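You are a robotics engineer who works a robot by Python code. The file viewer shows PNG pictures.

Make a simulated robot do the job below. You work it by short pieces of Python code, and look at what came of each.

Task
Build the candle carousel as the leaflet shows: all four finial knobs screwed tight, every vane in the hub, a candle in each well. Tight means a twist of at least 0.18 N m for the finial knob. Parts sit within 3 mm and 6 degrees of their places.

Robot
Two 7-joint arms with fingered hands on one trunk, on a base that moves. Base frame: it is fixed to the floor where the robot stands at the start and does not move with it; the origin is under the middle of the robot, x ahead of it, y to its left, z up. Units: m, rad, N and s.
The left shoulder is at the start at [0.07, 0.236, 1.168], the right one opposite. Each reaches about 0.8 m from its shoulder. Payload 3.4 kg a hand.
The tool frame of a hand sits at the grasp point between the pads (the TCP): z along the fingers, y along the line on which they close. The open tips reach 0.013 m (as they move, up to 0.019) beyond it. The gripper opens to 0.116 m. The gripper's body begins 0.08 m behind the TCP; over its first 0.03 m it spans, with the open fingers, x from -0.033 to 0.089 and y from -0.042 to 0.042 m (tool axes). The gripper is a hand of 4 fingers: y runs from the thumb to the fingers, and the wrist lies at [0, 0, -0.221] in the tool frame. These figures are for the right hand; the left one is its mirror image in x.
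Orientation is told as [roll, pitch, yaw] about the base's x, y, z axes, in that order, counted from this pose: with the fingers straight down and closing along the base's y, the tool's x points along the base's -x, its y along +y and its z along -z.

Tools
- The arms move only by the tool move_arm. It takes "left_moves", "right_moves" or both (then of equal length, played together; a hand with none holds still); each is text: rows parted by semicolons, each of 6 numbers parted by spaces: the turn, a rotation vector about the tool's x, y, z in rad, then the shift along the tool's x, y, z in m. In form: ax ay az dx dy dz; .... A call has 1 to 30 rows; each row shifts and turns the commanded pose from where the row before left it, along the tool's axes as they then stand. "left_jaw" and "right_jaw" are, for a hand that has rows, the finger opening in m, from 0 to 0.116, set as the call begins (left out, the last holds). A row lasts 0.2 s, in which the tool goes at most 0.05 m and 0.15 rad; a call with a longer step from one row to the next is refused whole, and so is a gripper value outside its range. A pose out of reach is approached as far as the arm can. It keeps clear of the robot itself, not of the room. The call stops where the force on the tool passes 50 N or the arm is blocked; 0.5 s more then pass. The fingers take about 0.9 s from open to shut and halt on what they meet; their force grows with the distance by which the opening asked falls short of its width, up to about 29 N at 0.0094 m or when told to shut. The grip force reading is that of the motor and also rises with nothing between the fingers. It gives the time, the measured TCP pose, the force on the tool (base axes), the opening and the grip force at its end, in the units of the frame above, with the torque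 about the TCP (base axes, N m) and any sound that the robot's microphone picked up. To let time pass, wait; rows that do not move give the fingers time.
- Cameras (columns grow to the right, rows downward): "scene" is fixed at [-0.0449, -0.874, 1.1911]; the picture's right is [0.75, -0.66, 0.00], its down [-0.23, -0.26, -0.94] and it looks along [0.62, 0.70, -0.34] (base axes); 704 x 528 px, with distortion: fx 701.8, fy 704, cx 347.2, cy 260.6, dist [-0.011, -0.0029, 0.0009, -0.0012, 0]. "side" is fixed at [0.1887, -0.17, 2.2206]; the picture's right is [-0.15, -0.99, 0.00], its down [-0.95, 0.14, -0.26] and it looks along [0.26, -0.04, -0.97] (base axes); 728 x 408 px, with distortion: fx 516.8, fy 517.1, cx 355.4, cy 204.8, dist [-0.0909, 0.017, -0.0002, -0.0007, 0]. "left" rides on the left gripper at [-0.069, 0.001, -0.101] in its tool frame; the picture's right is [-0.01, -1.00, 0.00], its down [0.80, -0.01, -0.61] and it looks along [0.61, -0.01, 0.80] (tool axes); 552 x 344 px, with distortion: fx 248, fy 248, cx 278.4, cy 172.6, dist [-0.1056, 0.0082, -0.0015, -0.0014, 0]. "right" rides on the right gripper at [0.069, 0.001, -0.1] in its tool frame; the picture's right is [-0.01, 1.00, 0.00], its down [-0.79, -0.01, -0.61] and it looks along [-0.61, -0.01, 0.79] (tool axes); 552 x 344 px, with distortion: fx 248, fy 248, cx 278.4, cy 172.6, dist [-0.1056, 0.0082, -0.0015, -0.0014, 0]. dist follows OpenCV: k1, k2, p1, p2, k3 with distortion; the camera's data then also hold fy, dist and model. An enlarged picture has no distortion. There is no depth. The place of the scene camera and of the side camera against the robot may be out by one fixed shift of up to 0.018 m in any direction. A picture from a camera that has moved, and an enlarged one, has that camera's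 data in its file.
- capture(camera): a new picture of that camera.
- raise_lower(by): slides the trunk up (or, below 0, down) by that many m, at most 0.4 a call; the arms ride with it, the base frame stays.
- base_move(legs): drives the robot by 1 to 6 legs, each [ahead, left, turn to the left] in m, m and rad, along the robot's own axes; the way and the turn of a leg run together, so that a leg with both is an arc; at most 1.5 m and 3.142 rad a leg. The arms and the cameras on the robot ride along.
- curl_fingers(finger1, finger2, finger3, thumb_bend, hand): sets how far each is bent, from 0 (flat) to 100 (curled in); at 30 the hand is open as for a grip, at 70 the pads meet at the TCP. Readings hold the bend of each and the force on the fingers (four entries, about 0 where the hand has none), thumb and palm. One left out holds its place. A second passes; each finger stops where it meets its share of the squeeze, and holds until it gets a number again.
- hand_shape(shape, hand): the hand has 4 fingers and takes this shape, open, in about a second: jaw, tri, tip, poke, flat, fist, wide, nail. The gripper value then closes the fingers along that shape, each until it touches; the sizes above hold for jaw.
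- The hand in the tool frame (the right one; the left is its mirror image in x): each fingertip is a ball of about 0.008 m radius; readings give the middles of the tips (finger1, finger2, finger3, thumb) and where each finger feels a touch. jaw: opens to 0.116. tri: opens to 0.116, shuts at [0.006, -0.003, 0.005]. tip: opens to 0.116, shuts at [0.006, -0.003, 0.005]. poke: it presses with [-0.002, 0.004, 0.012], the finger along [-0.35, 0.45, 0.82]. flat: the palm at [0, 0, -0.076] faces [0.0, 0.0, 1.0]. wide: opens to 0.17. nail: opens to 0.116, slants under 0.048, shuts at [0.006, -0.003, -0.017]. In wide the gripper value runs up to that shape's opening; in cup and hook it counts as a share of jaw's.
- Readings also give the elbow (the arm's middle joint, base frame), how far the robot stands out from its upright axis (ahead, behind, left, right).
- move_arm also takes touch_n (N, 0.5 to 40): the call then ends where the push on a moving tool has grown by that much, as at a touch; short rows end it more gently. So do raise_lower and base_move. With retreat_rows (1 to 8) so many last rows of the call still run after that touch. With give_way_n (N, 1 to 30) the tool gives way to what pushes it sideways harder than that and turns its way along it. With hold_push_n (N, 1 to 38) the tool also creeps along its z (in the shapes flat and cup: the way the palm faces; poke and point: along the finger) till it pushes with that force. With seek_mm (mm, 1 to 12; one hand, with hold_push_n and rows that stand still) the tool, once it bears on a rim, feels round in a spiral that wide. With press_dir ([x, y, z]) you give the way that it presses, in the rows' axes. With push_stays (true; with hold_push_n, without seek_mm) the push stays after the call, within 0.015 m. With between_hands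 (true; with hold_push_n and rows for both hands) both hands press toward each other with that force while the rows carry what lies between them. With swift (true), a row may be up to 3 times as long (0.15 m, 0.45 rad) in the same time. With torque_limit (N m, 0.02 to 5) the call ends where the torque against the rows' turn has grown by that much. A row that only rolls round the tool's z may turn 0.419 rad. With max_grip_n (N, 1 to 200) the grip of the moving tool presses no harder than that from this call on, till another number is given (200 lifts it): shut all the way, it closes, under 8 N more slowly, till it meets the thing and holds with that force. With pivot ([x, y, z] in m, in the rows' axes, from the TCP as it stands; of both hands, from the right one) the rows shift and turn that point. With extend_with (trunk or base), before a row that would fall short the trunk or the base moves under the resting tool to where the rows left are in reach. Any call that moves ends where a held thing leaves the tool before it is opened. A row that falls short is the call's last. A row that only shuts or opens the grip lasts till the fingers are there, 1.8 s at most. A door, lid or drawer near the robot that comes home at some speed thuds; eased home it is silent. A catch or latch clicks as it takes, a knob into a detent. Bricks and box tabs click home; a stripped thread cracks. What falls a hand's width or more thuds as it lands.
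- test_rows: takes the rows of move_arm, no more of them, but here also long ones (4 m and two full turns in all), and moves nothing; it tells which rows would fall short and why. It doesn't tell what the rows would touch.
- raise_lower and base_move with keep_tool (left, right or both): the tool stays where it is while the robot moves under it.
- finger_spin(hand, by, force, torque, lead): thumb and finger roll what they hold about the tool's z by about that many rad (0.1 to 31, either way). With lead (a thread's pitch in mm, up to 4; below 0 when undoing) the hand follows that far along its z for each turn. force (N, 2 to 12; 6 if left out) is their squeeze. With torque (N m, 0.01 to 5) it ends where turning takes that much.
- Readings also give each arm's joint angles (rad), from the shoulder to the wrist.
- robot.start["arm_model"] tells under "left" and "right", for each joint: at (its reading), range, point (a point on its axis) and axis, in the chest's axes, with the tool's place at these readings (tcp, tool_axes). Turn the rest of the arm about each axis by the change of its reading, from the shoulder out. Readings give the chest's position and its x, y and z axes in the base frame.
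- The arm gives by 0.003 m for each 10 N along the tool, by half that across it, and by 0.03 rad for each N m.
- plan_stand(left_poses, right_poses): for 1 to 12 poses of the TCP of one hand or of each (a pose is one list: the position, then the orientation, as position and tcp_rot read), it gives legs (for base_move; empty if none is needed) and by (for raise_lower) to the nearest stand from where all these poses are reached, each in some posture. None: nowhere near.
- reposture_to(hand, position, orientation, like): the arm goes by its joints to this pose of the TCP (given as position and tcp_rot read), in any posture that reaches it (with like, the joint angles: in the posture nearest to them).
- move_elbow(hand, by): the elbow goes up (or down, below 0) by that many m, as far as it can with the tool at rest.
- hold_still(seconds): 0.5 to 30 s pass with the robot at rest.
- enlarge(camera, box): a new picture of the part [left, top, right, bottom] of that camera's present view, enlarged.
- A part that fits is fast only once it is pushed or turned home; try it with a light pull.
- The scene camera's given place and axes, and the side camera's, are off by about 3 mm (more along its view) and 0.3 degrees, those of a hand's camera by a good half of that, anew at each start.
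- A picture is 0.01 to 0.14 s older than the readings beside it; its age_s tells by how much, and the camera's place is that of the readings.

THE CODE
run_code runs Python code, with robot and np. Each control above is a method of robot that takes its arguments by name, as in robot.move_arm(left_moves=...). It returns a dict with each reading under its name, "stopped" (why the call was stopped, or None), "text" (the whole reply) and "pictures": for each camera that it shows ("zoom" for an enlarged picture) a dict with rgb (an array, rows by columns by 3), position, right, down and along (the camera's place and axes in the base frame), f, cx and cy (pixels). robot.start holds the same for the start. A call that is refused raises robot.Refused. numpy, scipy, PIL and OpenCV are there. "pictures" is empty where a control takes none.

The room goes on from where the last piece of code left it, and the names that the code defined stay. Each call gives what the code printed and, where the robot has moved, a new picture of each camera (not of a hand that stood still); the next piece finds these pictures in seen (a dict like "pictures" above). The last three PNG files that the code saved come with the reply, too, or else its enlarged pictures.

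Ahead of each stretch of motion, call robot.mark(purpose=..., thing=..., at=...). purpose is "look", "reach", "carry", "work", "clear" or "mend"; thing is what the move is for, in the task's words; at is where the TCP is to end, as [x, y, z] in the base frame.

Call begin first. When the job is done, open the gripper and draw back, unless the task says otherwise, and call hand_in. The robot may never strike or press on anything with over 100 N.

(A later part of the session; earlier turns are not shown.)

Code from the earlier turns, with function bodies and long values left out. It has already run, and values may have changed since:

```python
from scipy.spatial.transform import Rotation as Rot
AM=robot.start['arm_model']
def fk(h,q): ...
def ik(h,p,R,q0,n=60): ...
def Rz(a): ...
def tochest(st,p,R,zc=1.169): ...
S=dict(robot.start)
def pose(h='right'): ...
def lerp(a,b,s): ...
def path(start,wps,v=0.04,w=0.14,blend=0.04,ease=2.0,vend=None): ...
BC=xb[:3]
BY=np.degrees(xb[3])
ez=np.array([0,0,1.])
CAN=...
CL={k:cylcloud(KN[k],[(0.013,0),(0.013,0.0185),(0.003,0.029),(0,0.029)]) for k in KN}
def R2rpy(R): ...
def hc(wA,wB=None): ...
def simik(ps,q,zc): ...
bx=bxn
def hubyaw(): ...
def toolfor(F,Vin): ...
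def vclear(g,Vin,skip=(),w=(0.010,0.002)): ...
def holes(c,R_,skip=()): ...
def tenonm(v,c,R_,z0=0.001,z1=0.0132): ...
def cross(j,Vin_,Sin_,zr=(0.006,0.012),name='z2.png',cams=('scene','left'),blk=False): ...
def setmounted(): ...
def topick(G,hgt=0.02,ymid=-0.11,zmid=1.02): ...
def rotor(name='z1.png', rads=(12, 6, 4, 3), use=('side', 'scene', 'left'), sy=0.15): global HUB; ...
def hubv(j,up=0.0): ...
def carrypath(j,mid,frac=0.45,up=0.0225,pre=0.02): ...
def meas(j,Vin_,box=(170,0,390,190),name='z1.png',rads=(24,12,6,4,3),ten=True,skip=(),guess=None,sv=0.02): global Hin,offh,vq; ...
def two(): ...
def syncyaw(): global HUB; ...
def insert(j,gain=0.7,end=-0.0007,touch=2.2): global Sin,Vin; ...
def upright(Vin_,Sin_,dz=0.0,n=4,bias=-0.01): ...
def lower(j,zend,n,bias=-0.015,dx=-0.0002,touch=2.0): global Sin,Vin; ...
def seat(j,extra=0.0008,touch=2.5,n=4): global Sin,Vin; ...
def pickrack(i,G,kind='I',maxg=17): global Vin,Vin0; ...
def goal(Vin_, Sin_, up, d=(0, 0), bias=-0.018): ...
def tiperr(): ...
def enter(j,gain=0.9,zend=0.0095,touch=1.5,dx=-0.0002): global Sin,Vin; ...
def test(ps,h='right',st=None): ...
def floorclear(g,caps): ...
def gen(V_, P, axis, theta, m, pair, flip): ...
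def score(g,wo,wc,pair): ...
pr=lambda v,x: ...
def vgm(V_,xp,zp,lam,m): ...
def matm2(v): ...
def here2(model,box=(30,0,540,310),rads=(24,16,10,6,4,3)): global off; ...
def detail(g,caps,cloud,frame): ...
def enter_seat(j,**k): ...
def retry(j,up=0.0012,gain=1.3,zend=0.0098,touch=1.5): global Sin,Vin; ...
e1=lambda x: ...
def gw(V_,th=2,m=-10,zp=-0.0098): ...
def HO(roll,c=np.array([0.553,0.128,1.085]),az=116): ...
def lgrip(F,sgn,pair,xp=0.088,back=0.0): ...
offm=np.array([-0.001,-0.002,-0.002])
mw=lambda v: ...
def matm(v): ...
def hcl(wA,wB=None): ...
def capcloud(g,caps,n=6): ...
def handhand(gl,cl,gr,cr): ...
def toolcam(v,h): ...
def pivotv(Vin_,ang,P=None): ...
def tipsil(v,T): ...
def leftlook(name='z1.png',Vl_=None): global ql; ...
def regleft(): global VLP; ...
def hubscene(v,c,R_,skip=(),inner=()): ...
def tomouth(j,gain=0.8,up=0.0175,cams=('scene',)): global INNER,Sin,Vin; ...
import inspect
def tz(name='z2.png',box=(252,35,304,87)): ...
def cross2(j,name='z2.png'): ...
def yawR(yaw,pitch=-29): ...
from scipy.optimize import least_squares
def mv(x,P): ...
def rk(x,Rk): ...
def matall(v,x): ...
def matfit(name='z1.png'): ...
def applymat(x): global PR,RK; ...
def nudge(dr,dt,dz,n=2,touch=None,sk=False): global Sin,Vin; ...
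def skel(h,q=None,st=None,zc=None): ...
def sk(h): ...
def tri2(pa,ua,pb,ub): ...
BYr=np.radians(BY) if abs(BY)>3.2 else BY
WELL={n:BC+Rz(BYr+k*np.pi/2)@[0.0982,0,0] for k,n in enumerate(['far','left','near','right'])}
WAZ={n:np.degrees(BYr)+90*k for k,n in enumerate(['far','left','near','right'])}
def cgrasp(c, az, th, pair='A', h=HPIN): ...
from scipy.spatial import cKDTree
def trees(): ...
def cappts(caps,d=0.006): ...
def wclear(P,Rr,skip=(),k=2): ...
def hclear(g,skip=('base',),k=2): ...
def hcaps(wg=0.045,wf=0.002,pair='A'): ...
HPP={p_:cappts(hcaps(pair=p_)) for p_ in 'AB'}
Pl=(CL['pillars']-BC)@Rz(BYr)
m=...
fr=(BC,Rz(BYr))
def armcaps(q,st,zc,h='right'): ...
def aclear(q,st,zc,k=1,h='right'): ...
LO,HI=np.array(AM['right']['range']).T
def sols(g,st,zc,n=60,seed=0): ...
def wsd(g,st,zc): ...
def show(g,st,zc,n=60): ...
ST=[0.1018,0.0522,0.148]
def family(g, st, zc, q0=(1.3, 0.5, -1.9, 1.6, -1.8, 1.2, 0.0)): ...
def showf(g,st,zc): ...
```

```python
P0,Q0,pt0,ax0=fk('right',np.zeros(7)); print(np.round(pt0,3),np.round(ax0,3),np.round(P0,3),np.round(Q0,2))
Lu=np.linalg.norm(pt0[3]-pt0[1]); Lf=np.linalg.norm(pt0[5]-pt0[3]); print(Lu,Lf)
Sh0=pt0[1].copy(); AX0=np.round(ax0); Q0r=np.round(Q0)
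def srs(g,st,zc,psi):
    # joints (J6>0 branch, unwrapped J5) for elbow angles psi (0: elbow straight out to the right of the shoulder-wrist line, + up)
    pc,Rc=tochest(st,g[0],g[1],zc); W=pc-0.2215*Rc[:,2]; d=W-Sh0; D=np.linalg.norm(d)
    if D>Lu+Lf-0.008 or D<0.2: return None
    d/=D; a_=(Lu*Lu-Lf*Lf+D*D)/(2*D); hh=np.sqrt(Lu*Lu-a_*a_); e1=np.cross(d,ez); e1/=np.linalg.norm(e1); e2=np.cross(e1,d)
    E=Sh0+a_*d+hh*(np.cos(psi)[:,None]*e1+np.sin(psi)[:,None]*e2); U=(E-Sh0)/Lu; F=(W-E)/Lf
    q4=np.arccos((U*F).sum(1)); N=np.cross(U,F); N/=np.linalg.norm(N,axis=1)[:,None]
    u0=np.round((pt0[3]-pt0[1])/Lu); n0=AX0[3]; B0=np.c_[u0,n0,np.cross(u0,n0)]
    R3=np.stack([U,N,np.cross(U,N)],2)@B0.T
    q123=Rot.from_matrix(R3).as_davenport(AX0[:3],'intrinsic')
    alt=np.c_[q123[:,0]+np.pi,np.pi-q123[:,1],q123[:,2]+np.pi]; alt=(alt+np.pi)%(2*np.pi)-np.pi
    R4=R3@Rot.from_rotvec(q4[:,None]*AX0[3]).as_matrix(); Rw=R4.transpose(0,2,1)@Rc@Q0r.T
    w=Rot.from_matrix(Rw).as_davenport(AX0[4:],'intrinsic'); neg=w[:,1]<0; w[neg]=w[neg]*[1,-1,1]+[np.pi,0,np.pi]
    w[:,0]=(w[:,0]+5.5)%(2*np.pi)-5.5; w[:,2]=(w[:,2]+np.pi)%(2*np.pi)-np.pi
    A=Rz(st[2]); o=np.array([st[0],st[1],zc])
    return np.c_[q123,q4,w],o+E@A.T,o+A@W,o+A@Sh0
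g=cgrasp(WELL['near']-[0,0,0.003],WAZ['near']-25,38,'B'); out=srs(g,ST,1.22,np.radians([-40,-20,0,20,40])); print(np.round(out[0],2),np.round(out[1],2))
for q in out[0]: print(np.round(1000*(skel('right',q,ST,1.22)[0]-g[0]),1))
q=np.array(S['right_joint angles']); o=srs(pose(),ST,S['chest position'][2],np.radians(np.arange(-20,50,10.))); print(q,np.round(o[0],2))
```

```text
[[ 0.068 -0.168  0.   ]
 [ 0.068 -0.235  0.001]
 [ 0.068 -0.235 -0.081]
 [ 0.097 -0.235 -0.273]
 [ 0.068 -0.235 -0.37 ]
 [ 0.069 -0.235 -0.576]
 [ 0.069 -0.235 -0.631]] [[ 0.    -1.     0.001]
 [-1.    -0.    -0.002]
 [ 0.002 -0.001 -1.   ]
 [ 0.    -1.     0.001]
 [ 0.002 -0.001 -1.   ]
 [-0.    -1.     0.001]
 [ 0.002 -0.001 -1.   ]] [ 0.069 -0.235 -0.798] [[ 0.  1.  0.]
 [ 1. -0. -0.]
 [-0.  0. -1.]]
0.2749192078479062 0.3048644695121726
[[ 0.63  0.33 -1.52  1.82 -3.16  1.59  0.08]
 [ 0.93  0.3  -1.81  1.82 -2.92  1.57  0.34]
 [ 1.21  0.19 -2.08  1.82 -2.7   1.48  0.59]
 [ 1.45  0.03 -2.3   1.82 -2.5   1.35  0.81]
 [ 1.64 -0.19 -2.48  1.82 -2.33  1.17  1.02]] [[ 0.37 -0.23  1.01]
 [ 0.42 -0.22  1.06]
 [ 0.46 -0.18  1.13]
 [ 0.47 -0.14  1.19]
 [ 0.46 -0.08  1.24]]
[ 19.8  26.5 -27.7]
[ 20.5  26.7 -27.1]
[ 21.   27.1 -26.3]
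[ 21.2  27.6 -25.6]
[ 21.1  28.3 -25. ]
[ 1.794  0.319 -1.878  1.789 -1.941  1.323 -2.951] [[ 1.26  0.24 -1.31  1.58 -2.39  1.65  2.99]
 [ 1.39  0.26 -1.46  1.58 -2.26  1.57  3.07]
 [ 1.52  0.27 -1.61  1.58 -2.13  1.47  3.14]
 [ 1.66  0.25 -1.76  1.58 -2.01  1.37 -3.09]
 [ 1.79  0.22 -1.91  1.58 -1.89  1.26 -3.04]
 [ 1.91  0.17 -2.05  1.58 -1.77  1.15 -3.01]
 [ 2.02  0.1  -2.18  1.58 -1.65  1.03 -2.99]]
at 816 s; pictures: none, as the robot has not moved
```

```python
src=inspect.getsource(srs).replace("u0=np.round((pt0[3]-pt0[1])/Lu);","u0=(pt0[3]-pt0[1])*[1,0,1]/Lu; q4=q4+0.199;")
import linecache
def redef(src,name):
    fn=f'<{name}>'; linecache.cache[fn]=(len(src),None,src.splitlines(True),fn); exec(compile(src,fn,'exec'),globals())
redef(src,'srs')
out=srs(g,ST,1.22,np.radians([-40,0,40]))
for q in out[0]: print(np.round(q,2),np.round(1000*(skel('right',q,ST,1.22)[0]-g[0]),1))
ALLT=cKDTree(np.vstack([CL[n] for n in('m0','m1','m2','m3','m4','m5','hubup','knobs','deck','tub','leaf','pillars')]))
PS=np.radians(np.arange(-40,61,10.))
def evalst(g,st,zc):
    o=srs(g,st,zc,PS)
    if o is None: return None
    q,E,W,Sh=o; s=np.linspace(0,1,12)[None,:,None]
    F=E[:,None]+s*(W-E)[:,None]; U=Sh+s*(E-Sh)[:,None]
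    cf=(ALLT.query(F[:,:11])[0]-np.r_[0.06,0.052,0.048,np.full(8,0.043)]).min(1); cu=(ALLT.query(U)[0]-0.06).min(1)
    mg=np.minimum(q-LO,HI-q).min(1)
    return q,np.minimum(cf,cu),mg
GW={'left':[cgrasp(WELL['left']-[0,0,0.003],WAZ['left']+31,37,'B')],'far':[cgrasp(WELL['far']-[0,0,0.003],WAZ['far']-30,38,p_) for p_ in 'BA']}
import itertools,time
t0=time.time(); res=[]
for x,y,hd,zc in itertools.product((0.05,0.1,0.15,0.2),(-0.1,0,0.05,0.1,0.15,0.2,0.3,0.4),(-0.2,0.15,0.35,0.55,0.8,1.05),(1.15,1.22,1.29,1.36)):
    row=[x,y,hd,zc]
    for g in GW['left']+GW['far']:
        e=evalst(g,[x,y,hd],zc)
        if e is None: row+=[0,0]; continue
        ok=(e[1]>0.018)&(e[2]>0.12); row+=[ok.sum(),((e[1]<0.005)&(e[2]>0)).sum()]
    res.append(row)
res=np.array(res); print(time.time()-t0)
sc=np.minimum(res[:,4],np.maximum(res[:,6],res[:,8])); 
print('x y head zc | left ok bad | farB ok bad | farA ok bad')
for r_ in res[np.argsort(-sc)[:25]]: print(r_.tolist())
print('left only'); [print(r_.tolist()) for r_ in res[np.argsort(-res[:,4])[:12]]]
print('far only'); [print(r_.tolist()) for r_ in res[np.argsort(-np.maximum(res[:,6],res[:,8]))[:12]]]
```

```text
[ 0.62  0.43 -1.52  2.02 -3.16  1.68  0.08] [ 1.  -1.1  0.2]
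[ 1.26  0.29 -2.09  2.02 -2.7   1.56  0.63] [ 1.3 -1.   0.5]
[ 1.73 -0.12 -2.47  2.02 -2.35  1.24  1.09] [ 1.4 -0.7  0.8]
9.09163212776184
x y head zc | left ok bad | farB ok bad | farA ok bad
[0.2, 0.15, 0.55, 1.15, 2.0, 4.0, 2.0, 2.0, 2.0, 2.0]
[0.15, 0.05, 1.05, 1.36, 1.0, 5.0, 4.0, 3.0, 4.0, 3.0]
[0.2, 0.4, 1.05, 1.36, 0.0, 0.0, 2.0, 6.0, 2.0, 6.0]
[0.2, 0.4, 1.05, 1.29, 0.0, 0.0, 0.0, 6.0, 0.0, 6.0]
[0.2, 0.4, 1.05, 1.22, 0.0, 0.0, 0.0, 2.0, 0.0, 2.0]
[0.2, 0.4, 1.05, 1.15, 0.0, 0.0, 0.0, 0.0, 0.0, 0.0]
[0.2, 0.4, 0.8, 1.36, 0.0, 0.0, 2.0, 6.0, 2.0, 6.0]
[0.2, 0.4, 0.8, 1.29, 0.0, 0.0, 1.0, 7.0, 1.0, 7.0]
[0.2, 0.4, 0.8, 1.22, 0.0, 0.0, 0.0, 3.0, 0.0, 3.0]
[0.2, 0.4, 0.8, 1.15, 0.0, 0.0, 0.0, 0.0, 0.0, 0.0]
[0.2, 0.4, 0.55, 1.36, 0.0, 0.0, 1.0, 7.0, 1.0, 7.0]
[0.2, 0.4, 0.55, 1.29, 0.0, 0.0, 0.0, 7.0, 0.0, 7.0]
[0.2, 0.4, 0.55, 1.22, 0.0, 0.0, 0.0, 6.0, 0.0, 6.0]
[0.2, 0.4, 0.55, 1.15, 0.0, 0.0, 0.0, 3.0, 0.0, 3.0]
[0.2, 0.4, 0.35, 1.36, 0.0, 0.0, 0.0, 8.0, 0.0, 8.0]
[0.2, 0.4, 0.35, 1.29, 0.0, 0.0, 0.0, 8.0, 0.0, 8.0]
[0.2, 0.4, 0.35, 1.22, 0.0, 1.0, 0.0, 7.0, 0.0, 7.0]
[0.2, 0.4, 0.35, 1.15, 0.0, 0.0, 0.0, 5.0, 0.0, 5.0]
[0.05, -0.1, 0.55, 1.36, 0.0, 0.0, 0.0, 0.0, 0.0, 0.0]
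[0.05, -0.1, 0.55, 1.29, 0.0, 0.0, 0.0, 0.0, 0.0, 0.0]
[0.05, -0.1, 0.55, 1.22, 0.0, 0.0, 0.0, 0.0, 0.0, 0.0]
[0.05, -0.1, 0.55, 1.15, 0.0, 0.0, 0.0, 0.0, 0.0, 0.0]
[0.05, -0.1, 0.35, 1.36, 0.0, 0.0, 0.0, 0.0, 0.0, 0.0]
[0.05, -0.1, 0.35, 1.29, 0.0, 0.0, 0.0, 0.0, 0.0, 0.0]
[0.05, -0.1, 0.35, 1.22, 0.0, 0.0, 0.0, 0.0, 0.0, 0.0]
left only
[0.1, -0.1, 1.05, 1.36, 8.0, 0.0, 0.0, 0.0, 0.0, 0.0]
[0.05, 0.3, -0.2, 1.15, 8.0, 0.0, 0.0, 0.0, 0.0, 0.0]
[0.05, 0.4, -0.2, 1.15, 7.0, 0.0, 0.0, 0.0, 0.0, 0.0]
[0.05, 0.0, 0.8, 1.36, 6.0, 0.0, 0.0, 0.0, 0.0, 0.0]
[0.1, 0.4, -0.2, 1.15, 6.0, 0.0, 0.0, 0.0, 0.0, 0.0]
[0.05, 0.05, 0.55, 1.36, 6.0, 0.0, 0.0, 0.0, 0.0, 0.0]
[0.05, 0.05, 0.8, 1.36, 6.0, 0.0, 0.0, 0.0, 0.0, 0.0]
[0.05, 0.1, 0.35, 1.36, 6.0, 0.0, 0.0, 0.0, 0.0, 0.0]
[0.05, 0.3, -0.2, 1.22, 6.0, 0.0, 0.0, 0.0, 0.0, 0.0]
[0.1, 0.1, 0.55, 1.36, 6.0, 0.0, 0.0, 0.0, 0.0, 0.0]
[0.1, 0.05, 0.55, 1.36, 6.0, 0.0, 0.0, 0.0, 0.0, 0.0]
[0.1, 0.0, 0.8, 1.36, 6.0, 0.0, 0.0, 0.0, 0.0, 0.0]
far only
[0.2, -0.1, 1.05, 1.22, 0.0, 5.0, 8.0, 0.0, 8.0, 0.0]
[0.2, -0.1, 0.8, 1.15, 0.0, 5.0, 5.0, 0.0, 8.0, 0.0]
[0.2, -0.1, 1.05, 1.15, 0.0, 5.0, 2.0, 0.0, 8.0, 0.0]
[0.2, -0.1, 1.05, 1.29, 0.0, 7.0, 7.0, 0.0, 7.0, 0.0]
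[0.2, 0.1, 1.05, 1.36, 0.0, 4.0, 7.0, 2.0, 7.0, 2.0]
[0.2, 0.0, 0.8, 1.22, 0.0, 5.0, 7.0, 0.0, 7.0, 0.0]
[0.2, 0.0, 0.8, 1.15, 0.0, 5.0, 4.0, 0.0, 7.0, 0.0]
[0.2, 0.0, 1.05, 1.36, 0.0, 6.0, 7.0, 0.0, 7.0, 0.0]
[0.2, 0.15, 1.05, 1.36, 0.0, 4.0, 6.0, 3.0, 6.0, 3.0]
[0.2, 0.05, 0.8, 1.36, 0.0, 6.0, 6.0, 1.0, 6.0, 1.0]
[0.2, 0.05, 1.05, 1.36, 0.0, 6.0, 6.0, 1.0, 6.0, 1.0]
[0.2, 0.05, 1.05, 1.29, 0.0, 5.0, 6.0, 2.0, 6.0, 2.0]
at 816 s; pictures: none, as the robot has not moved
```

```python
def gw(n,d,th,p_='B'): return cgrasp(WELL[n]-[0,0,0.003],WAZ[n]+d,th,p_)
OPT={'right':[(d,40,p_) for d in(-25,0,25) for p_ in 'BA'],'near':[(d,40,p_) for d in(-25,0,25) for p_ in 'BA'],'left':[(31,37,'B')],'far':[(d,th,p_) for d,th in((-32,38),(-32,46),(-15,37)) for p_ in 'BA']}
GW={n:[gw(n,*o) for o in OPT[n]] for n in OPT}
t0=time.time(); res=[]
for x,y,hd,zc in itertools.product((0.05,0.1,0.15,0.2),(-0.1,-0.05,0,0.05,0.1,0.15,0.25),(0.15,0.35,0.55,0.8,1.05,1.3),(1.22,1.29,1.33,1.37)):
    row=[x,y,hd,zc]
    for n in('left','far','near','right'):
        best=(-9,-1)
        for i,g in enumerate(GW[n]):
            if wsd(g,[x,y,hd],zc)>0.555: continue
            e=evalst(g,[x,y,hd],zc)
            if e is None: continue
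            ok=(e[1]>0.018)&(e[2]>0.12); s_=ok.sum()-0.5*((e[1]<0.005)&(e[2]>0)).sum()
            if s_>best[0]: best=(s_,i)
        row+=list(best)
    res.append(row)
res=np.array(res); print(time.time()-t0)
print('x y head zc | left | far | near | right')
for cols in([4,8,10],[4,6],[6,8,10],[4],[6]):
    sc=res[:,cols].min(1)-2*np.hypot(res[:,0]-0.1,res[:,1]-0.05)-0.5*abs(res[:,2]-0.15); print(cols)
    for r_ in res[np.argsort(-sc)[:8]]: print('  ',r_.tolist())
```

```text
39.483811378479004
x y head zc | left | far | near | right
[4, 8, 10]
   [0.1, 0.25, 0.15, 1.33, 4.0, 0.0, -9.0, -1.0, 5.0, 4.0, 10.0, 1.0]
   [0.05, 0.25, 0.35, 1.29, 4.0, 0.0, -9.0, -1.0, 6.0, 4.0, 10.0, 1.0]
   [0.05, 0.25, 0.35, 1.33, 4.0, 0.0, -9.0, -1.0, 6.0, 4.0, 11.0, 0.0]
   [0.05, 0.15, 0.8, 1.37, 4.0, 0.0, -9.0, -1.0, 5.0, 4.0, 11.0, 1.0]
   [0.05, 0.25, 0.55, 1.33, 4.0, 0.0, -9.0, -1.0, 6.0, 4.0, 11.0, 0.0]
   [0.1, 0.25, 0.15, 1.29, 3.5, 0.0, -9.0, -1.0, 5.0, 4.0, 9.0, 1.0]
   [0.05, 0.15, 0.15, 1.29, 6.0, 0.0, -9.0, -1.0, 3.0, 4.0, 9.0, 1.0]
   [0.15, 0.25, 0.15, 1.37, 3.0, 0.0, -9.0, -1.0, 5.0, 4.0, 10.0, 1.0]
[4, 6]
   [0.2, 0.25, 1.3, 1.37, 1.0, 0.0, 1.5, 2.0, 0.0, 0.0, 2.5, 0.0]
   [0.15, 0.15, 1.3, 1.37, 0.0, 0.0, 1.5, 4.0, 0.0, 0.0, 6.0, 0.0]
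   [0.2, 0.15, 1.3, 1.37, 0.0, 0.0, 4.5, 2.0, 0.0, 0.0, 5.0, 2.0]
   [0.15, 0.25, 1.05, 1.37, 0.0, 0.0, 1.5, 4.0, 0.0, 0.0, 10.0, 2.0]
   [0.1, 0.25, 1.3, 1.33, 0.0, 0.0, 0.5, 4.0, 0.0, 0.0, -9.0, -1.0]
   [0.15, 0.25, 1.3, 1.37, 0.0, 0.0, 2.0, 4.0, 0.0, 0.0, -9.0, -1.0]
   [0.15, 0.1, 1.3, 1.37, -0.5, 0.0, 1.5, 0.0, 0.0, 0.0, 7.0, 4.0]
   [0.2, 0.1, 1.3, 1.37, -0.5, 0.0, 6.0, 2.0, 0.0, 0.0, 5.0, 2.0]
[6, 8, 10]
   [0.2, -0.1, 0.8, 1.22, -4.0, 0.0, 6.0, 0.0, 1.0, 0.0, 8.0, 5.0]
   [0.2, -0.1, 1.05, 1.33, -3.0, 0.0, 8.0, 0.0, 1.0, 2.0, 10.0, 5.0]
   [0.2, 0.05, 0.55, 1.29, -3.5, 0.0, 2.0, 0.0, 0.0, 2.0, 9.0, 3.0]
   [0.2, 0.05, 0.55, 1.22, -2.5, 0.0, 5.0, 2.0, 0.0, 2.0, 8.0, 5.0]
   [0.2, 0.1, 0.55, 1.29, -3.5, 0.0, 1.5, 0.0, 0.0, 0.0, 9.0, 1.0]
   [0.2, 0.0, 0.55, 1.22, -3.0, 0.0, 2.5, 0.0, 0.0, 4.0, 8.0, 5.0]
   [0.2, 0.1, 0.55, 1.33, -2.5, 0.0, 0.5, 0.0, 0.0, 0.0, 10.0, 3.0]
   [0.2, 0.1, 0.55, 1.22, -2.5, 0.0, 5.0, 2.0, 0.0, 2.0, 7.0, 3.0]
[4]
   [0.05, 0.0, 1.05, 1.37, 7.0, 0.0, -9.0, -1.0, 0.0, 0.0, 11.0, 1.0]
   [0.05, -0.05, 1.05, 1.37, 7.0, 0.0, -9.0, -1.0, 0.0, 0.0, 11.0, 2.0]
   [0.05, -0.1, 1.05, 1.33, 7.0, 0.0, -9.0, -1.0, 2.0, 0.0, 11.0, 3.0]
   [0.05, -0.1, 1.3, 1.37, 7.0, 0.0, -9.0, -1.0, 1.0, 0.0, 11.0, 2.0]
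   [0.1, 0.05, 0.55, 1.37, 6.0, 0.0, -9.0, -1.0, 0.0, 0.0, 10.0, 1.0]
   [0.05, 0.15, 0.15, 1.29, 6.0, 0.0, -9.0, -1.0, 3.0, 4.0, 9.0, 1.0]
   [0.05, 0.1, 0.35, 1.33, 6.0, 0.0, -9.0, -1.0, 0.0, 0.0, 10.0, 1.0]
   [0.05, 0.05, 0.55, 1.33, 6.0, 0.0, -9.0, -1.0, 0.0, 0.0, 10.0, 1.0]
[6]
   [0.2, -0.1, 1.3, 1.33, -3.5, 0.0, 11.0, 2.0, 0.0, 2.0, 11.0, 5.0]
   [0.2, -0.05, 1.3, 1.33, -3.0, 0.0, 10.0, 2.0, 0.0, 2.0, 6.0, 4.0]
   [0.2, -0.1, 1.3, 1.29, -3.0, 0.0, 10.0, 2.0, 0.0, 2.0, 5.0, 5.0]
   [0.2, 0.0, 0.8, 1.29, -3.5, 0.0, 9.0, 2.0, 0.0, 2.0, 9.0, 3.0]
   [0.2, -0.05, 0.8, 1.22, -3.0, 0.0, 9.0, 2.0, 0.0, 4.0, 7.0, 0.0]
   [0.2, 0.05, 1.05, 1.37, -2.5, 0.0, 9.0, 2.0, 0.0, 2.0, 11.0, 2.0]
   [0.2, 0.0, 1.05, 1.33, -3.0, 0.0, 9.0, 2.0, 0.0, 2.0, 11.0, 4.0]
   [0.2, 0.0, 1.05, 1.29, -3.0, 0.0, 9.0, 2.0, 0.0, 2.0, 6.0, 5.0]
at 816 s; pictures: none, as the robot has not moved
```

```python
def brief(g,st,zc,psis=(0,20,40)):
    e=evalst(g,st,zc)
    if e is None: return 'out of reach'
    return f'D {wsd(g,st,zc):.3f} '+' | '.join(f"{np.round(e[0][i],1).tolist()} c{1000*e[1][i]:.0f} m{e[2][i]:.2f}" for i in[list(np.round(np.degrees(PS))).index(p_) for p_ in psis])
for st,zc in(([0.05,0.17,0.15],1.29),([0.05,0.2,0.25],1.29),([0.03,0.17,0.15],1.25),([0.06,0.22,0.15],1.27)):
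    print('=====',st,zc)
    for o in(('right',-25,40,'A'),('near',-25,38,'B'),('near',-10,38,'B'),('left',31,37,'B')): print(o,brief(gw(*o),st,zc))
st,zc=[0.05,0.19,0.2],1.28
for k,p_ in(('cB','A'),('cC','B'),('cA','B'),('cD','A')):
    print(k,p_)
    for az in range(-180,180,30): print('   ',az,brief(cgrasp(CAN[k],az,38,p_),st,zc,(0,20)))
```

```text
===== [0.05, 0.17, 0.15] 1.29
('right', -25, 40, 'A') D 0.541 [0.9, 0.7, -1.4, 0.9, -1.0, 0.9, -0.1] c71 m0.90 | [1.1, 0.7, -1.8, 0.9, -0.6, 0.8, -0.2] c70 m0.75 | [1.3, 0.6, -2.2, 0.9, -0.2, 0.8, -0.4] c68 m0.32
('near', -25, 38, 'B') D 0.372 [1.0, 0.7, -2.0, 1.9, -3.1, 1.2, 0.4] c63 m-0.19 | [1.3, 0.6, -2.4, 1.9, -2.9, 1.2, 0.7] c58 m-0.07 | [1.5, 0.3, -2.6, 1.9, -2.8, 1.1, 1.0] c53 m-0.06
('near', -10, 38, 'B') D 0.365 [0.9, 0.9, -1.9, 2.0, -3.2, 1.0, 0.1] c81 m-0.29 | [1.3, 0.7, -2.3, 2.0, -3.1, 1.0, 0.5] c75 m-0.24 | [1.5, 0.5, -2.6, 2.0, -3.1, 1.0, 0.8] c69 m-0.20
('left', 31, 37, 'B') D 0.509 [1.1, 0.0, -2.0, 1.2, -2.5, 1.5, 0.7] c29 m0.40 | [1.3, -0.1, -2.2, 1.2, -2.2, 1.3, 0.9] c35 m0.31 | [1.4, -0.2, -2.5, 1.2, -1.9, 1.2, 0.9] c39 m0.08
===== [0.05, 0.2, 0.25] 1.29
('right', -25, 40, 'A') D 0.530 [0.7, 0.9, -1.1, 1.0, -1.1, 1.0, -0.1] c70 m1.00 | [1.0, 0.9, -1.7, 1.0, -0.7, 0.8, -0.2] c69 m0.90 | [1.3, 0.9, -2.2, 1.0, -0.2, 0.8, -0.4] c68 m0.38
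('near', -25, 38, 'B') D 0.349 [0.8, 1.0, -1.8, 2.0, -3.2, 1.2, 0.4] c64 m-0.31 | [1.3, 0.8, -2.3, 2.0, -3.1, 1.2, 0.7] c58 m-0.21 | [1.5, 0.6, -2.7, 2.0, -3.0, 1.2, 1.0] c52 m-0.11
('near', -10, 38, 'B') D 0.345 [0.6, 1.1, -1.6, 2.1, -3.3, 1.0, 0.1] c82 m-0.39 | [1.2, 1.0, -2.3, 2.1, -3.2, 1.0, 0.4] c76 m-0.38 | [1.5, 0.7, -2.7, 2.1, -3.2, 1.0, 0.8] c69 m-0.35
('left', 31, 37, 'B') D 0.472 [1.1, 0.3, -1.9, 1.4, -2.5, 1.5, 0.8] c23 m0.35 | [1.3, 0.1, -2.2, 1.4, -2.3, 1.4, 1.0] c30 m0.34 | [1.5, -0.0, -2.5, 1.4, -2.0, 1.2, 1.1] c34 m0.08
===== [0.03, 0.17, 0.15] 1.25
('right', -25, 40, 'A') D 0.538 [1.0, 0.8, -1.4, 1.0, -1.0, 1.0, -0.0] c71 m0.93 | [1.2, 0.7, -1.9, 1.0, -0.6, 0.9, -0.1] c71 m0.71 | [1.4, 0.7, -2.3, 1.0, -0.2, 0.8, -0.3] c69 m0.28
('near', -25, 38, 'B') D 0.354 [1.1, 0.8, -1.9, 2.0, -3.0, 1.3, 0.3] c65 m-0.09 | [1.4, 0.6, -2.3, 2.0, -2.8, 1.2, 0.6] c60 m0.02 | [1.7, 0.4, -2.6, 2.0, -2.8, 1.1, 0.9] c55 m-0.03
('near', -10, 38, 'B') D 0.346 [1.0, 0.9, -1.9, 2.1, -3.0, 1.0, 0.0] c83 m-0.16 | [1.4, 0.8, -2.3, 2.1, -3.0, 1.0, 0.4] c77 m-0.13 | [1.7, 0.5, -2.6, 2.1, -3.0, 1.0, 0.7] c71 m-0.12
('left', 31, 37, 'B') D 0.499 [1.2, 0.1, -1.9, 1.3, -2.4, 1.5, 0.7] c22 m0.43 | [1.4, -0.0, -2.2, 1.3, -2.2, 1.4, 0.8] c36 m0.37 | [1.5, -0.2, -2.4, 1.3, -1.9, 1.2, 0.9] c39 m0.14
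===== [0.06, 0.22, 0.15] 1.27
('right', -25, 40, 'A') D 0.530 [0.8, 0.9, -1.3, 1.0, -1.0, 1.0, -0.1] c69 m1.00 | [1.1, 0.9, -1.8, 1.0, -0.7, 0.9, -0.2] c69 m0.80 | [1.3, 0.8, -2.3, 1.0, -0.2, 0.8, -0.4] c67 m0.32
('near', -25, 38, 'B') D 0.337 [0.9, 1.0, -1.9, 2.1, -3.1, 1.2, 0.3] c66 m-0.27 | [1.3, 0.8, -2.4, 2.1, -3.0, 1.2, 0.6] c59 m-0.18 | [1.6, 0.5, -2.7, 2.1, -3.0, 1.2, 0.9] c54 m-0.11
('near', -10, 38, 'B') D 0.334 [0.7, 1.1, -1.7, 2.1, -3.2, 1.0, -0.0] c84 m-0.33 | [1.3, 1.0, -2.3, 2.1, -3.2, 1.0, 0.3] c78 m-0.33 | [1.6, 0.7, -2.7, 2.1, -3.2, 1.0, 0.7] c71 m-0.33
('left', 31, 37, 'B') D 0.462 [1.1, 0.2, -1.9, 1.5, -2.5, 1.5, 0.8] c19 m0.36 | [1.4, 0.1, -2.2, 1.5, -2.3, 1.4, 0.9] c30 m0.34 | [1.5, -0.1, -2.5, 1.5, -2.0, 1.2, 1.1] c34 m0.09
cB A
    -180 D 0.563 [-0.6, 0.9, 0.5, 0.7, -1.0, 0.8, 0.1] c337 m0.56 | [-0.7, 1.1, 0.2, 0.7, -0.6, 0.7, 0.0] c337 m0.48
    -150 out of reach
    -120 out of reach
    -90 out of reach
    -60 out of reach
    -30 out of reach
    0 out of reach
    30 out of reach
    60 D 0.551 [-0.0, 1.1, -0.2, 0.8, -2.5, 1.2, -2.7] c315 m0.26 | [0.1, 1.2, -0.7, 0.8, -2.2, 1.1, -2.6] c318 m0.36
    90 D 0.509 [-0.6, 1.0, 0.3, 1.2, -2.7, 1.0, -3.0] c337 m-0.04 | [-0.6, 1.2, 0.0, 1.2, -2.5, 0.9, -2.8] c337 m0.16
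    120 D 0.495 [-0.8, 0.9, 0.5, 1.3, -2.6, 0.6, 2.7] c337 m0.22 | [-1.0, 1.1, 0.4, 1.3, -2.6, 0.5, 3.0] c337 m-0.00
    150 D 0.517 [-0.8, 0.8, 0.6, 1.1, -1.7, 0.4, 1.3] c337 m0.33 | [-1.0, 1.0, 0.4, 1.1, -1.4, 0.2, 1.3] c337 m0.17
cC B
    -180 out of reach
    -150 out of reach
    -120 out of reach
    -90 out of reach
    -60 out of reach
    -30 out of reach
    0 out of reach
    30 out of reach
    60 out of reach
    90 D 0.534 [-0.2, 1.1, -0.0, 1.0, -2.6, 1.0, 0.1] c321 m0.23 | [-0.1, 1.2, -0.4, 1.0, -2.4, 0.9, 0.2] c323 m0.44
    120 D 0.516 [-0.6, 1.0, 0.3, 1.2, -2.6, 0.6, -0.4] c337 m0.27 | [-0.7, 1.2, 0.1, 1.2, -2.5, 0.5, -0.2] c337 m0.33
    150 D 0.532 [-0.7, 0.9, 0.4, 1.0, -1.7, 0.4, -1.8] c337 m0.50 | [-0.8, 1.1, 0.2, 1.0, -1.4, 0.2, -1.8] c337 m0.38
cA B
    -180 D 0.476 [-0.8, 0.9, 0.4, 1.4, -1.7, 0.4, -2.1] c335 m0.37 | [-0.9, 1.1, 0.3, 1.4, -1.4, 0.2, -2.1] c336 m0.21
    -150 D 0.526 [-0.6, 1.0, 0.3, 1.1, -1.1, 0.8, -3.0] c337 m-0.04 | [-0.6, 1.2, 0.1, 1.1, -0.7, 0.7, 3.1] c337 m-0.08
    -120 out of reach
    -90 out of reach
    -60 out of reach
    -30 out of reach
    0 out of reach
    30 out of reach
    60 D 0.526 [0.4, 1.0, -0.8, 1.1, -2.4, 1.5, 0.8] c194 m0.45 | [0.7, 1.1, -1.4, 1.1, -2.1, 1.4, 0.9] c194 m0.64
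    90 D 0.476 [-0.1, 1.1, -0.4, 1.4, -2.7, 1.3, 0.5] c188 m0.18 | [0.3, 1.3, -1.0, 1.4, -2.5, 1.2, 0.7] c188 m0.39
    120 D 0.444 [-0.6, 1.0, 0.1, 1.6, -2.9, 1.0, 0.1] c221 m-0.02 | [-0.5, 1.3, -0.2, 1.6, -2.8, 0.9, 0.4] c221 m0.08
    150 D 0.444 [-0.8, 0.9, 0.3, 1.6, -2.7, 0.6, -0.6] c278 m0.14 | [-0.9, 1.2, 0.2, 1.6, -2.9, 0.5, -0.2] c278 m0.01
cD A
    -180 D 0.507 [0.3, 1.1, -0.7, 1.2, -2.2, 0.4, 1.9] c179 m0.67 | [0.7, 1.2, -1.4, 1.2, -2.2, 0.3, 2.3] c180 m0.65
    -150 D 0.546 [0.4, 1.0, -0.7, 0.9, -1.1, 0.6, 0.5] c226 m0.85 | [0.7, 1.1, -1.3, 0.9, -0.7, 0.5, 0.3] c227 m0.85
    -120 out of reach
    -90 out of reach
    -60 out of reach
    -30 out of reach
    0 out of reach
    30 out of reach
    60 out of reach
    90 out of reach
    120 D 0.525 [0.7, 0.9, -1.2, 1.1, -2.6, 1.1, -2.9] c75 m0.09 | [1.0, 0.9, -1.7, 1.1, -2.4, 1.0, -2.8] c74 m0.25
    150 D 0.499 [0.5, 1.0, -0.9, 1.3, -2.7, 0.8, 2.9] c122 m0.07 | [0.9, 1.1, -1.6, 1.3, -2.6, 0.7, -3.1] c122 m-0.08
at 816 s; pictures: none, as the robot has not moved
```

```python
def good(g,st,zc):
    if wsd(g,st,zc)>0.553: return -9
    e=evalst(g,st,zc)
    if e is None: return -9
    return ((e[1]>0.018)&(e[2]>0.15)).sum()-0.5*((e[1]<0.005)&(e[2]>0)).sum()
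gn=gw('near',-30,37,'B'); gl=gw('left',31,37,'B'); gr=gw('right',-25,40,'A'); res=[]
for x,y,hd,zc in itertools.product((-0.06,-0.02,0.02,0.06,0.1),(0.0,0.05,0.1,0.15,0.2,0.25),(-0.15,0,0.15,0.35,0.55),(1.15,1.19,1.23,1.29)):
    st=[x,y,hd]; res.append([x,y,hd,zc,good(gn,st,zc),good(gl,st,zc),good(gr,st,zc),good(cgrasp(CAN['cA'],70,37,'B'),st,zc)])
res=np.array(res)
for cols in([4,5],[4,5,6],[4,6]):
    sc=res[:,cols].min(1)+0.1*res[:,cols].sum(1)-3*np.hypot(res[:,0]-0.1,res[:,1]-0.05)-0.5*abs(res[:,2]-0.15); print(cols)
    for r_ in res[np.argsort(-sc)[:8]]: print('  ',r_.tolist())
for zc in(1.29,1.23,1.19): print(zc,brief(gn,ST,zc))
```

```text
[4, 5]
   [-0.06, 0.2, 0.0, 1.15, 6.0, 7.0, -9.0, -9.0]
   [-0.06, 0.25, 0.0, 1.15, 6.0, 7.0, -9.0, -9.0]
   [-0.02, 0.25, -0.15, 1.15, 6.0, 7.0, -9.0, -9.0]
   [-0.02, 0.1, 0.15, 1.15, 6.0, 5.0, 9.0, 5.0]
   [-0.06, 0.15, 0.15, 1.15, 5.0, 7.0, -9.0, 7.0]
   [-0.02, 0.15, 0.15, 1.15, 5.0, 6.0, 9.0, 6.0]
   [-0.06, 0.1, 0.35, 1.15, 5.0, 7.0, 9.0, 5.0]
   [-0.02, 0.2, 0.0, 1.15, 5.0, 7.0, -9.0, 7.0]
[4, 5, 6]
   [-0.02, 0.1, 0.15, 1.15, 6.0, 5.0, 9.0, 5.0]
   [-0.02, 0.15, 0.15, 1.15, 5.0, 6.0, 9.0, 6.0]
   [-0.06, 0.1, 0.35, 1.15, 5.0, 7.0, 9.0, 5.0]
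   [0.02, 0.2, 0.0, 1.15, 5.0, 5.0, 9.0, 6.0]
   [-0.06, 0.0, 0.55, 1.15, 5.0, 6.0, 8.0, 3.0]
   [-0.02, 0.05, 0.35, 1.19, 4.0, 7.0, 9.0, 5.0]
   [0.02, 0.15, 0.0, 1.19, 4.0, 4.0, 9.0, 7.0]
   [-0.02, 0.2, 0.15, 1.15, 4.0, 5.0, 9.0, 6.0]
[4, 6]
   [0.06, 0.0, 0.15, 1.15, 8.0, -9.0, 9.0, 2.0]
   [0.02, 0.0, 0.15, 1.15, 8.0, -9.0, 9.0, 3.0]
   [-0.02, 0.0, 0.15, 1.15, 8.0, -9.0, 9.0, 3.0]
   [0.1, 0.05, 0.15, 1.15, 7.0, -3.0, 8.0, 2.0]
   [0.06, 0.05, 0.0, 1.15, 7.0, -9.0, 9.0, 3.0]
   [0.06, 0.05, 0.15, 1.15, 7.0, -2.0, 8.0, 2.0]
   [0.1, 0.0, 0.15, 1.15, 7.0, -9.0, 8.0, 2.0]
   [0.06, 0.1, 0.0, 1.15, 7.0, -0.5, 9.0, 4.0]
1.29 D 0.410 [1.1, 0.2, -2.2, 1.8, -2.7, 1.5, 0.7] c47 m0.12 | [1.4, 0.0, -2.4, 1.8, -2.5, 1.3, 0.9] c44 m0.18 | [1.5, -0.2, -2.6, 1.8, -2.4, 1.2, 1.2] c42 m-0.01
1.23 D 0.370 [1.2, 0.2, -2.1, 2.0, -2.6, 1.6, 0.7] c47 m0.21 | [1.5, 0.1, -2.3, 2.0, -2.5, 1.4, 0.9] c43 m0.27 | [1.7, -0.1, -2.5, 2.0, -2.3, 1.2, 1.1] c42 m0.10
1.19 D 0.347 [1.3, 0.3, -2.0, 2.1, -2.6, 1.6, 0.7] c47 m0.28 | [1.6, 0.1, -2.2, 2.1, -2.4, 1.5, 0.9] c44 m0.33 | [1.8, -0.1, -2.4, 2.1, -2.2, 1.3, 1.1] c43 m0.17
at 816 s; pictures: none, as the robot has not moved
```

```python
def hcl_(g,pair,k=2,zmin=0.825):
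    P=g[0]+HPP[pair][0]@g[1].T; m=P[:,2]>zmin; return wclear(P[m],HPP[pair][1][m],('base',),k)
for n,ds,pr_ in(('near',(-32,-27,-20),'A'),('right',(-25,-10,0),'A')):
    for d in ds:
        for th in(38,42,46):
            g=gw(n,d,th,pr_); gh=(g[0]+[0,0,0.011],g[1])
            print(n,d,th,hcl_(g,pr_),hcl_(gh,pr_),brief(g,ST,1.295,(10,20)))
print(bx, BY)
```

```text
near -32 38 [('pillars', 11), ('deck', 14)] [('pillars', 11), ('trees', 15)] D 0.417 [1.2, 0.1, -2.3, 1.7, -2.6, 1.4, -2.3] c46 m0.23 | [1.3, -0.0, -2.4, 1.7, -2.5, 1.4, -2.2] c45 m0.17
near -32 42 [('pillars', 12), ('trees', 16)] [('pillars', 12), ('trees', 16)] D 0.420 [1.2, 0.0, -2.3, 1.7, -2.7, 1.5, -2.2] c55 m0.19 | [1.3, -0.1, -2.4, 1.7, -2.6, 1.4, -2.1] c52 m0.14
near -32 46 [('pillars', 11), ('trees', 18)] [('pillars', 11), ('trees', 18)] D 0.425 [1.2, 0.0, -2.4, 1.7, -2.7, 1.6, -2.2] c63 m0.16 | [1.3, -0.1, -2.5, 1.7, -2.6, 1.5, -2.1] c60 m0.11
near -27 38 [('pillars', 11), ('trees', 14)] [('pillars', 11), ('trees', 14)] D 0.410 [1.2, 0.1, -2.3, 1.8, -2.7, 1.4, -2.3] c52 m0.17 | [1.3, 0.0, -2.4, 1.8, -2.6, 1.3, -2.2] c50 m0.16
near -27 42 [('pillars', 11), ('trees', 15)] [('pillars', 11), ('trees', 15)] D 0.413 [1.2, 0.1, -2.3, 1.8, -2.7, 1.5, -2.3] c62 m0.12 | [1.3, -0.0, -2.4, 1.8, -2.6, 1.4, -2.2] c58 m0.13
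near -27 46 [('pillars', 10), ('trees', 17)] [('pillars', 11), ('trees', 17)] D 0.417 [1.2, 0.0, -2.4, 1.7, -2.8, 1.5, -2.2] c70 m0.08 | [1.3, -0.1, -2.5, 1.7, -2.7, 1.5, -2.1] c67 m0.10
near -20 38 [('pillars', 10), ('trees', 14)] [('pillars', 10), ('trees', 13)] D 0.401 [1.2, 0.2, -2.3, 1.8, -2.8, 1.3, -2.4] c59 m0.08 | [1.3, 0.1, -2.4, 1.8, -2.7, 1.3, -2.3] c57 m0.15
near -20 42 [('pillars', 10), ('trees', 15)] [('pillars', 10), ('trees', 15)] D 0.403 [1.2, 0.1, -2.3, 1.8, -2.8, 1.4, -2.3] c70 m0.02 | [1.3, 0.0, -2.4, 1.8, -2.7, 1.4, -2.2] c68 m0.12
near -20 46 [('pillars', 11), ('trees', 17)] [('pillars', 11), ('trees', 17)] D 0.406 [1.2, 0.1, -2.4, 1.8, -2.9, 1.5, -2.3] c80 m-0.03 | [1.3, -0.0, -2.5, 1.8, -2.8, 1.4, -2.2] c76 m0.07
right -25 38 [('pillars', 11), ('trees', 14)] [('pillars', 11), ('trees', 14)] D 0.500 [1.1, 0.6, -1.8, 1.3, -1.0, 0.6, 0.3] c72 m0.77 | [1.2, 0.6, -2.0, 1.3, -0.8, 0.5, 0.2] c72 m0.56
right -25 42 [('pillars', 10), ('trees', 15)] [('pillars', 10), ('trees', 15)] D 0.504 [1.0, 0.7, -1.8, 1.2, -0.9, 0.6, 0.1] c84 m0.79 | [1.2, 0.6, -2.0, 1.2, -0.6, 0.5, -0.0] c83 m0.58
right -25 46 [('pillars', 10), ('trees', 17)] [('pillars', 10), ('trees', 17)] D 0.508 [1.0, 0.7, -1.8, 1.2, -0.7, 0.6, -0.0] c96 m0.81 | [1.1, 0.6, -2.0, 1.2, -0.5, 0.5, -0.2] c95 m0.60
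right -10 38 [('pillars', 10), ('trees', 14)] [('pillars', 10), ('trees', 14)] D 0.526 [1.1, 0.5, -1.8, 1.1, -0.9, 0.8, -0.0] c66 m0.79 | [1.2, 0.5, -2.0, 1.1, -0.7, 0.7, -0.1] c65 m0.59
right -10 42 [('pillars', 12), ('trees', 15)] [('pillars', 12), ('trees', 15)] D 0.532 [1.1, 0.5, -1.8, 1.0, -0.8, 0.8, -0.2] c77 m0.81 | [1.2, 0.5, -2.0, 1.0, -0.6, 0.8, -0.2] c77 m0.61
right -10 46 [('pillars', 14), ('trees', 17)] [('pillars', 14), ('trees', 17)] D 0.540 [1.0, 0.5, -1.7, 0.9, -0.7, 0.9, -0.3] c89 m0.83 | [1.1, 0.5, -1.9, 0.9, -0.5, 0.8, -0.3] c88 m0.63
right 0 38 [('pillars', 13), ('trees', 15)] [('pillars', 13), ('trees', 15)] D 0.544 [1.1, 0.5, -1.8, 0.9, -0.9, 1.0, -0.2] c60 m0.79 | [1.2, 0.4, -2.0, 0.9, -0.7, 0.9, -0.3] c60 m0.60
right 0 42 [('pillars', 16), ('trees', 17)] [('pillars', 16), ('trees', 17)] D 0.552 [1.1, 0.4, -1.8, 0.8, -0.8, 1.0, -0.3] c71 m0.78 | [1.1, 0.4, -1.9, 0.8, -0.6, 1.0, -0.4] c71 m0.62
right 0 46 [('trees', 19), ('pillars', 19)] [('trees', 19), ('pillars', 19)] D 0.560 [1.0, 0.4, -1.7, 0.7, -0.7, 1.1, -0.4] c82 m0.68 | [1.1, 0.4, -1.9, 0.7, -0.5, 1.1, -0.5] c82 m0.64
[-0.0017  0.0066  0.0264] 23.93829177659308
at 816 s; pictures: none, as the robot has not moved
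```

```python
TH=39
for az in(40,60,80,100,120): print(az,brief(cgrasp(CAN['cA'],az,TH,'A'),ST,1.295,(0,20)))
G=cgrasp(CAN['cA'],75,TH,'A'); hov=(G[0]-offm+[0,0,0.028],G[1]); st=pose()
wps=[(np.array([0.585,-0.06,1.10]),lerp(st,hov,0.3)[1],0.06),(np.array([0.51,-0.31,0.98]),lerp(st,hov,0.85)[1],0.07),(hov[0]+[0,0,0.03],hov[1],0.02),hov]
ps=path(st,wps,v=0.042,w=0.13); print(len(ps),test(ps))
HOP=cappts(hcaps(0.055,0.055))
for g in ps: print(np.round(g[0],3),np.round(np.degrees(R2rpy(g[1]))),wclear(g[0]+HOP[0]@g[1].T,HOP[1]))
q=simik(ps,np.array(S['right_joint angles']),S['chest position'][2]); print(np.round(q[::3],2))
gn=gw('near',-30,TH,'A'); hn=(gn[0]+[0,0,0.011],gn[1]); ln=Rz(np.radians(WAZ['near']-15))@[1,0,0]
wp2=[(G[0]+[0,0,0.05],G[1],0.03),(np.array([0.41,-0.14,0.89]),lerp(G,gn,0.55)[1],0.06),(hn[0]+ln*0.06+[0,-0.01,0.012],lerp(G,gn,0.97)[1],0.03),hn]
ps2=path(G,wp2,v=0.04,w=0.12); print(len(ps2),test([ps[8],ps[14],hov,G]+ps2))
q2=simik(ps2,q[-1,:7],S['chest position'][2])
for g,qq in zip(ps2,q2): print(np.round(g[0],3),np.round(np.degrees(R2rpy(g[1]))),hcl_(g,'A'),aclear(qq[:7],ST,1.295),np.round(qq,1))
```

```text
40 D 0.496 [0.6, 1.0, -1.1, 1.3, -2.1, 1.7, -1.8] c226 m0.31 | [1.0, 1.0, -1.7, 1.3, -1.8, 1.5, -1.7] c226 m0.49
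60 D 0.466 [0.5, 1.0, -1.1, 1.5, -2.3, 1.7, -1.9] c205 m0.33 | [1.0, 1.0, -1.8, 1.5, -2.1, 1.5, -1.8] c205 m0.51
80 D 0.434 [0.4, 1.1, -1.1, 1.7, -2.6, 1.6, -2.1] c193 m0.30 | [1.0, 1.1, -1.8, 1.7, -2.3, 1.5, -1.9] c192 m0.55
100 D 0.404 [0.2, 1.1, -0.9, 1.8, -2.8, 1.5, -2.3] c202 m0.05 | [0.8, 1.2, -1.8, 1.8, -2.6, 1.4, -2.1] c200 m0.26
120 D 0.382 [-0.2, 1.1, -0.6, 1.9, -3.1, 1.3, -2.6] c229 m-0.19 | [0.5, 1.3, -1.5, 1.9, -2.9, 1.3, -2.3] c227 m-0.04
18 every row is in reach
right fingertips at the last pose, as now bent (base frame): [[0.498, -0.349, 0.83], [0.489, -0.377, 0.854], [0.459, -0.369, 0.854], [0.467, -0.342, 0.83]]
[0.614 0.09  1.078] [  2. -30.  -6.] [('m5', 30), ('m1', 36)]
[0.609 0.065 1.082] [  1. -30. -10.] [('m0', 36), ('m5', 38)]
[0.602 0.028 1.087] [  1. -30. -17.] [('m5', 42), ('m0', 51)]
[ 0.595 -0.008  1.092] [  0. -31. -24.] [('m5', 46), ('m4', 71)]
[ 0.587 -0.044  1.093] [ -0. -31. -30.] [('m5', 55), ('m4', 80)]
[ 0.579 -0.078  1.088] [ -1. -32. -37.] [('m5', 63), ('m4', 86)]
[ 0.57  -0.11   1.076] [ -1. -33. -44.] [('m5', 77), ('m4', 84)]
[ 0.561 -0.141  1.061] [ -2. -33. -51.] [('m4', 75), ('m5', 89)]
[ 0.552 -0.172  1.046] [ -2. -34. -58.] [('m4', 74), ('m5', 108)]
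[ 0.542 -0.203  1.032] [ -2. -35. -64.] [('m4', 82), ('m5', 131)]
[ 0.533 -0.234  1.017] [ -2. -36. -71.] [('m4', 98), ('m5', 138)]
[ 0.524 -0.264  1.001] [ -2. -37. -79.] [('m4', 120), ('m5', 150)]
[ 0.513 -0.294  0.98 ] [ -1. -37. -86.] [('m4', 146), ('cA', 160)]
[ 0.503 -0.319  0.953] [ -1. -38. -93.] [('cA', 127), ('cr0', 146)]
[ 0.493 -0.338  0.919] [ -1. -38. -98.] [('cA', 93), ('cr0', 112)]
[ 0.483 -0.353  0.884] [  -0.  -39. -103.] [('cA', 58), ('table', 78)]
[ 0.48  -0.357  0.858] [   0.  -39. -105.] [('cA', 34), ('table', 53)]
[ 0.48  -0.357  0.845] [   0.  -39. -105.] [('cA', 22), ('table', 40)]
[[ 1.8   0.35 -1.89  1.82 -1.94  1.34 -2.92  0.  ]
 [ 1.87  0.56 -1.92  2.03 -1.91  1.52 -2.67  0.  ]
 [ 1.89  0.77 -2.02  2.17 -1.92  1.66 -2.41  0.  ]
 [ 1.83  0.97 -2.15  2.2  -2.    1.71 -2.18  0.  ]
 [ 1.75  1.15 -2.26  2.11 -2.07  1.68 -2.02  0.  ]
 [ 1.52  1.11 -2.32  1.83 -2.07  1.47 -1.82  0.  ]]
19 every row is in reach
right fingertips at the last pose, as now bent (base frame): [[0.475, 0.084, 0.821], [0.504, 0.08, 0.844], [0.501, 0.049, 0.844], [0.472, 0.052, 0.821]]
[ 0.479 -0.359  0.828] [   0.  -39. -105.] [('cA', 24), ('table', 37)] [('rack', 159)] [ 1.4  1.  -2.3  1.6 -2.1  1.3 -1.8  0. ]
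[ 0.479 -0.357  0.853] [   0.  -39. -104.] [('cA', 27), ('table', 47)] [('m4', 169)] [ 1.4  1.1 -2.3  1.7 -2.1  1.4 -1.8  0. ]
[ 0.471 -0.332  0.868] [  0. -39. -98.] [('cA', 42), ('cr0', 62)] [('m4', 147)] [ 1.5  1.1 -2.4  1.9 -2.1  1.5 -1.8  0. ]
[ 0.462 -0.305  0.871] [  0. -39. -92.] [('cA', 55), ('cr0', 61)] [('m4', 126)] [ 1.5  1.  -2.4  2.  -2.2  1.5 -1.7  0. ]
[ 0.454 -0.279  0.874] [  0. -39. -85.] [('table', 69), ('cr0', 69)] [('m4', 104)] [ 1.5  1.  -2.4  2.1 -2.3  1.5 -1.7  0. ]
[ 0.446 -0.253  0.877] [  0. -39. -78.] [('table', 72), ('cr0', 83)] [('m4', 90)] [ 1.4  0.9 -2.4  2.1 -2.3  1.6 -1.7  0. ]
[ 0.437 -0.226  0.88 ] [  0. -39. -72.] [('rack', 70), ('table', 75)] [('m4', 85)] [ 1.4  0.8 -2.4  2.2 -2.3  1.6 -1.6  0. ]
[ 0.429 -0.2    0.883] [  0. -39. -65.] [('rack', 59), ('table', 78)] [('m4', 87)] [ 1.4  0.7 -2.4  2.2 -2.4  1.7 -1.6  0. ]
[ 0.421 -0.173  0.885] [  0. -39. -59.] [('rack', 58), ('table', 80)] [('m4', 96)] [ 1.4  0.6 -2.4  2.2 -2.4  1.7 -1.6  0. ]
[ 0.417 -0.146  0.885] [  0. -39. -52.] [('rack', 58), ('table', 80)] [('m4', 106)] [ 1.4  0.5 -2.4  2.2 -2.4  1.7 -1.6  0. ]
[ 0.414 -0.118  0.883] [  0. -39. -46.] [('rack', 55), ('table', 77)] [('m3', 111)] [ 1.3  0.4 -2.4  2.2 -2.4  1.7 -1.7  0. ]
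[ 0.415 -0.089  0.878] [  0. -39. -39.] [('rack', 54), ('table', 73)] [('m3', 108)] [ 1.3  0.3 -2.4  2.2 -2.5  1.7 -1.7  0. ]
[ 0.417 -0.059  0.872] [  0. -39. -33.] [('rack', 61), ('table', 66)] [('m3', 105)] [ 1.3  0.3 -2.4  2.1 -2.5  1.7 -1.8  0. ]
[ 0.42  -0.03   0.865] [  0. -39. -26.] [('table', 60), ('rack', 77)] [('m3', 103)] [ 1.3  0.2 -2.4  2.1 -2.5  1.7 -1.8  0. ]
[ 0.422 -0.001  0.859] [  0. -39. -20.] [('table', 53), ('deck', 69)] [('m3', 102)] [ 1.3  0.1 -2.4  2.  -2.5  1.7 -1.9  0. ]
[0.426 0.029 0.852] [  0. -39. -13.] [('table', 46), ('deck', 61)] [('m3', 98)] [ 1.3  0.  -2.4  2.  -2.6  1.6 -2.   0. ]
[0.45  0.054 0.844] [  0. -39.  -8.] [('pillars', 33), ('table', 38)] [('m3', 76)] [ 1.3  0.  -2.4  1.9 -2.6  1.5 -2.1  0. ]
[0.474 0.062 0.839] [  0. -39.  -7.] [('pillars', 16), ('deck', 27)] [('m3', 52)] [ 1.3  0.  -2.4  1.8 -2.6  1.4 -2.2  0. ]
[0.485 0.066 0.836] [ -0. -39.  -6.] [('pillars', 12), ('trees', 15)] [('m3', 40)] [ 1.3  0.  -2.4  1.8 -2.6  1.4 -2.2  0. ]
at 816 s; pictures: scene, side
```

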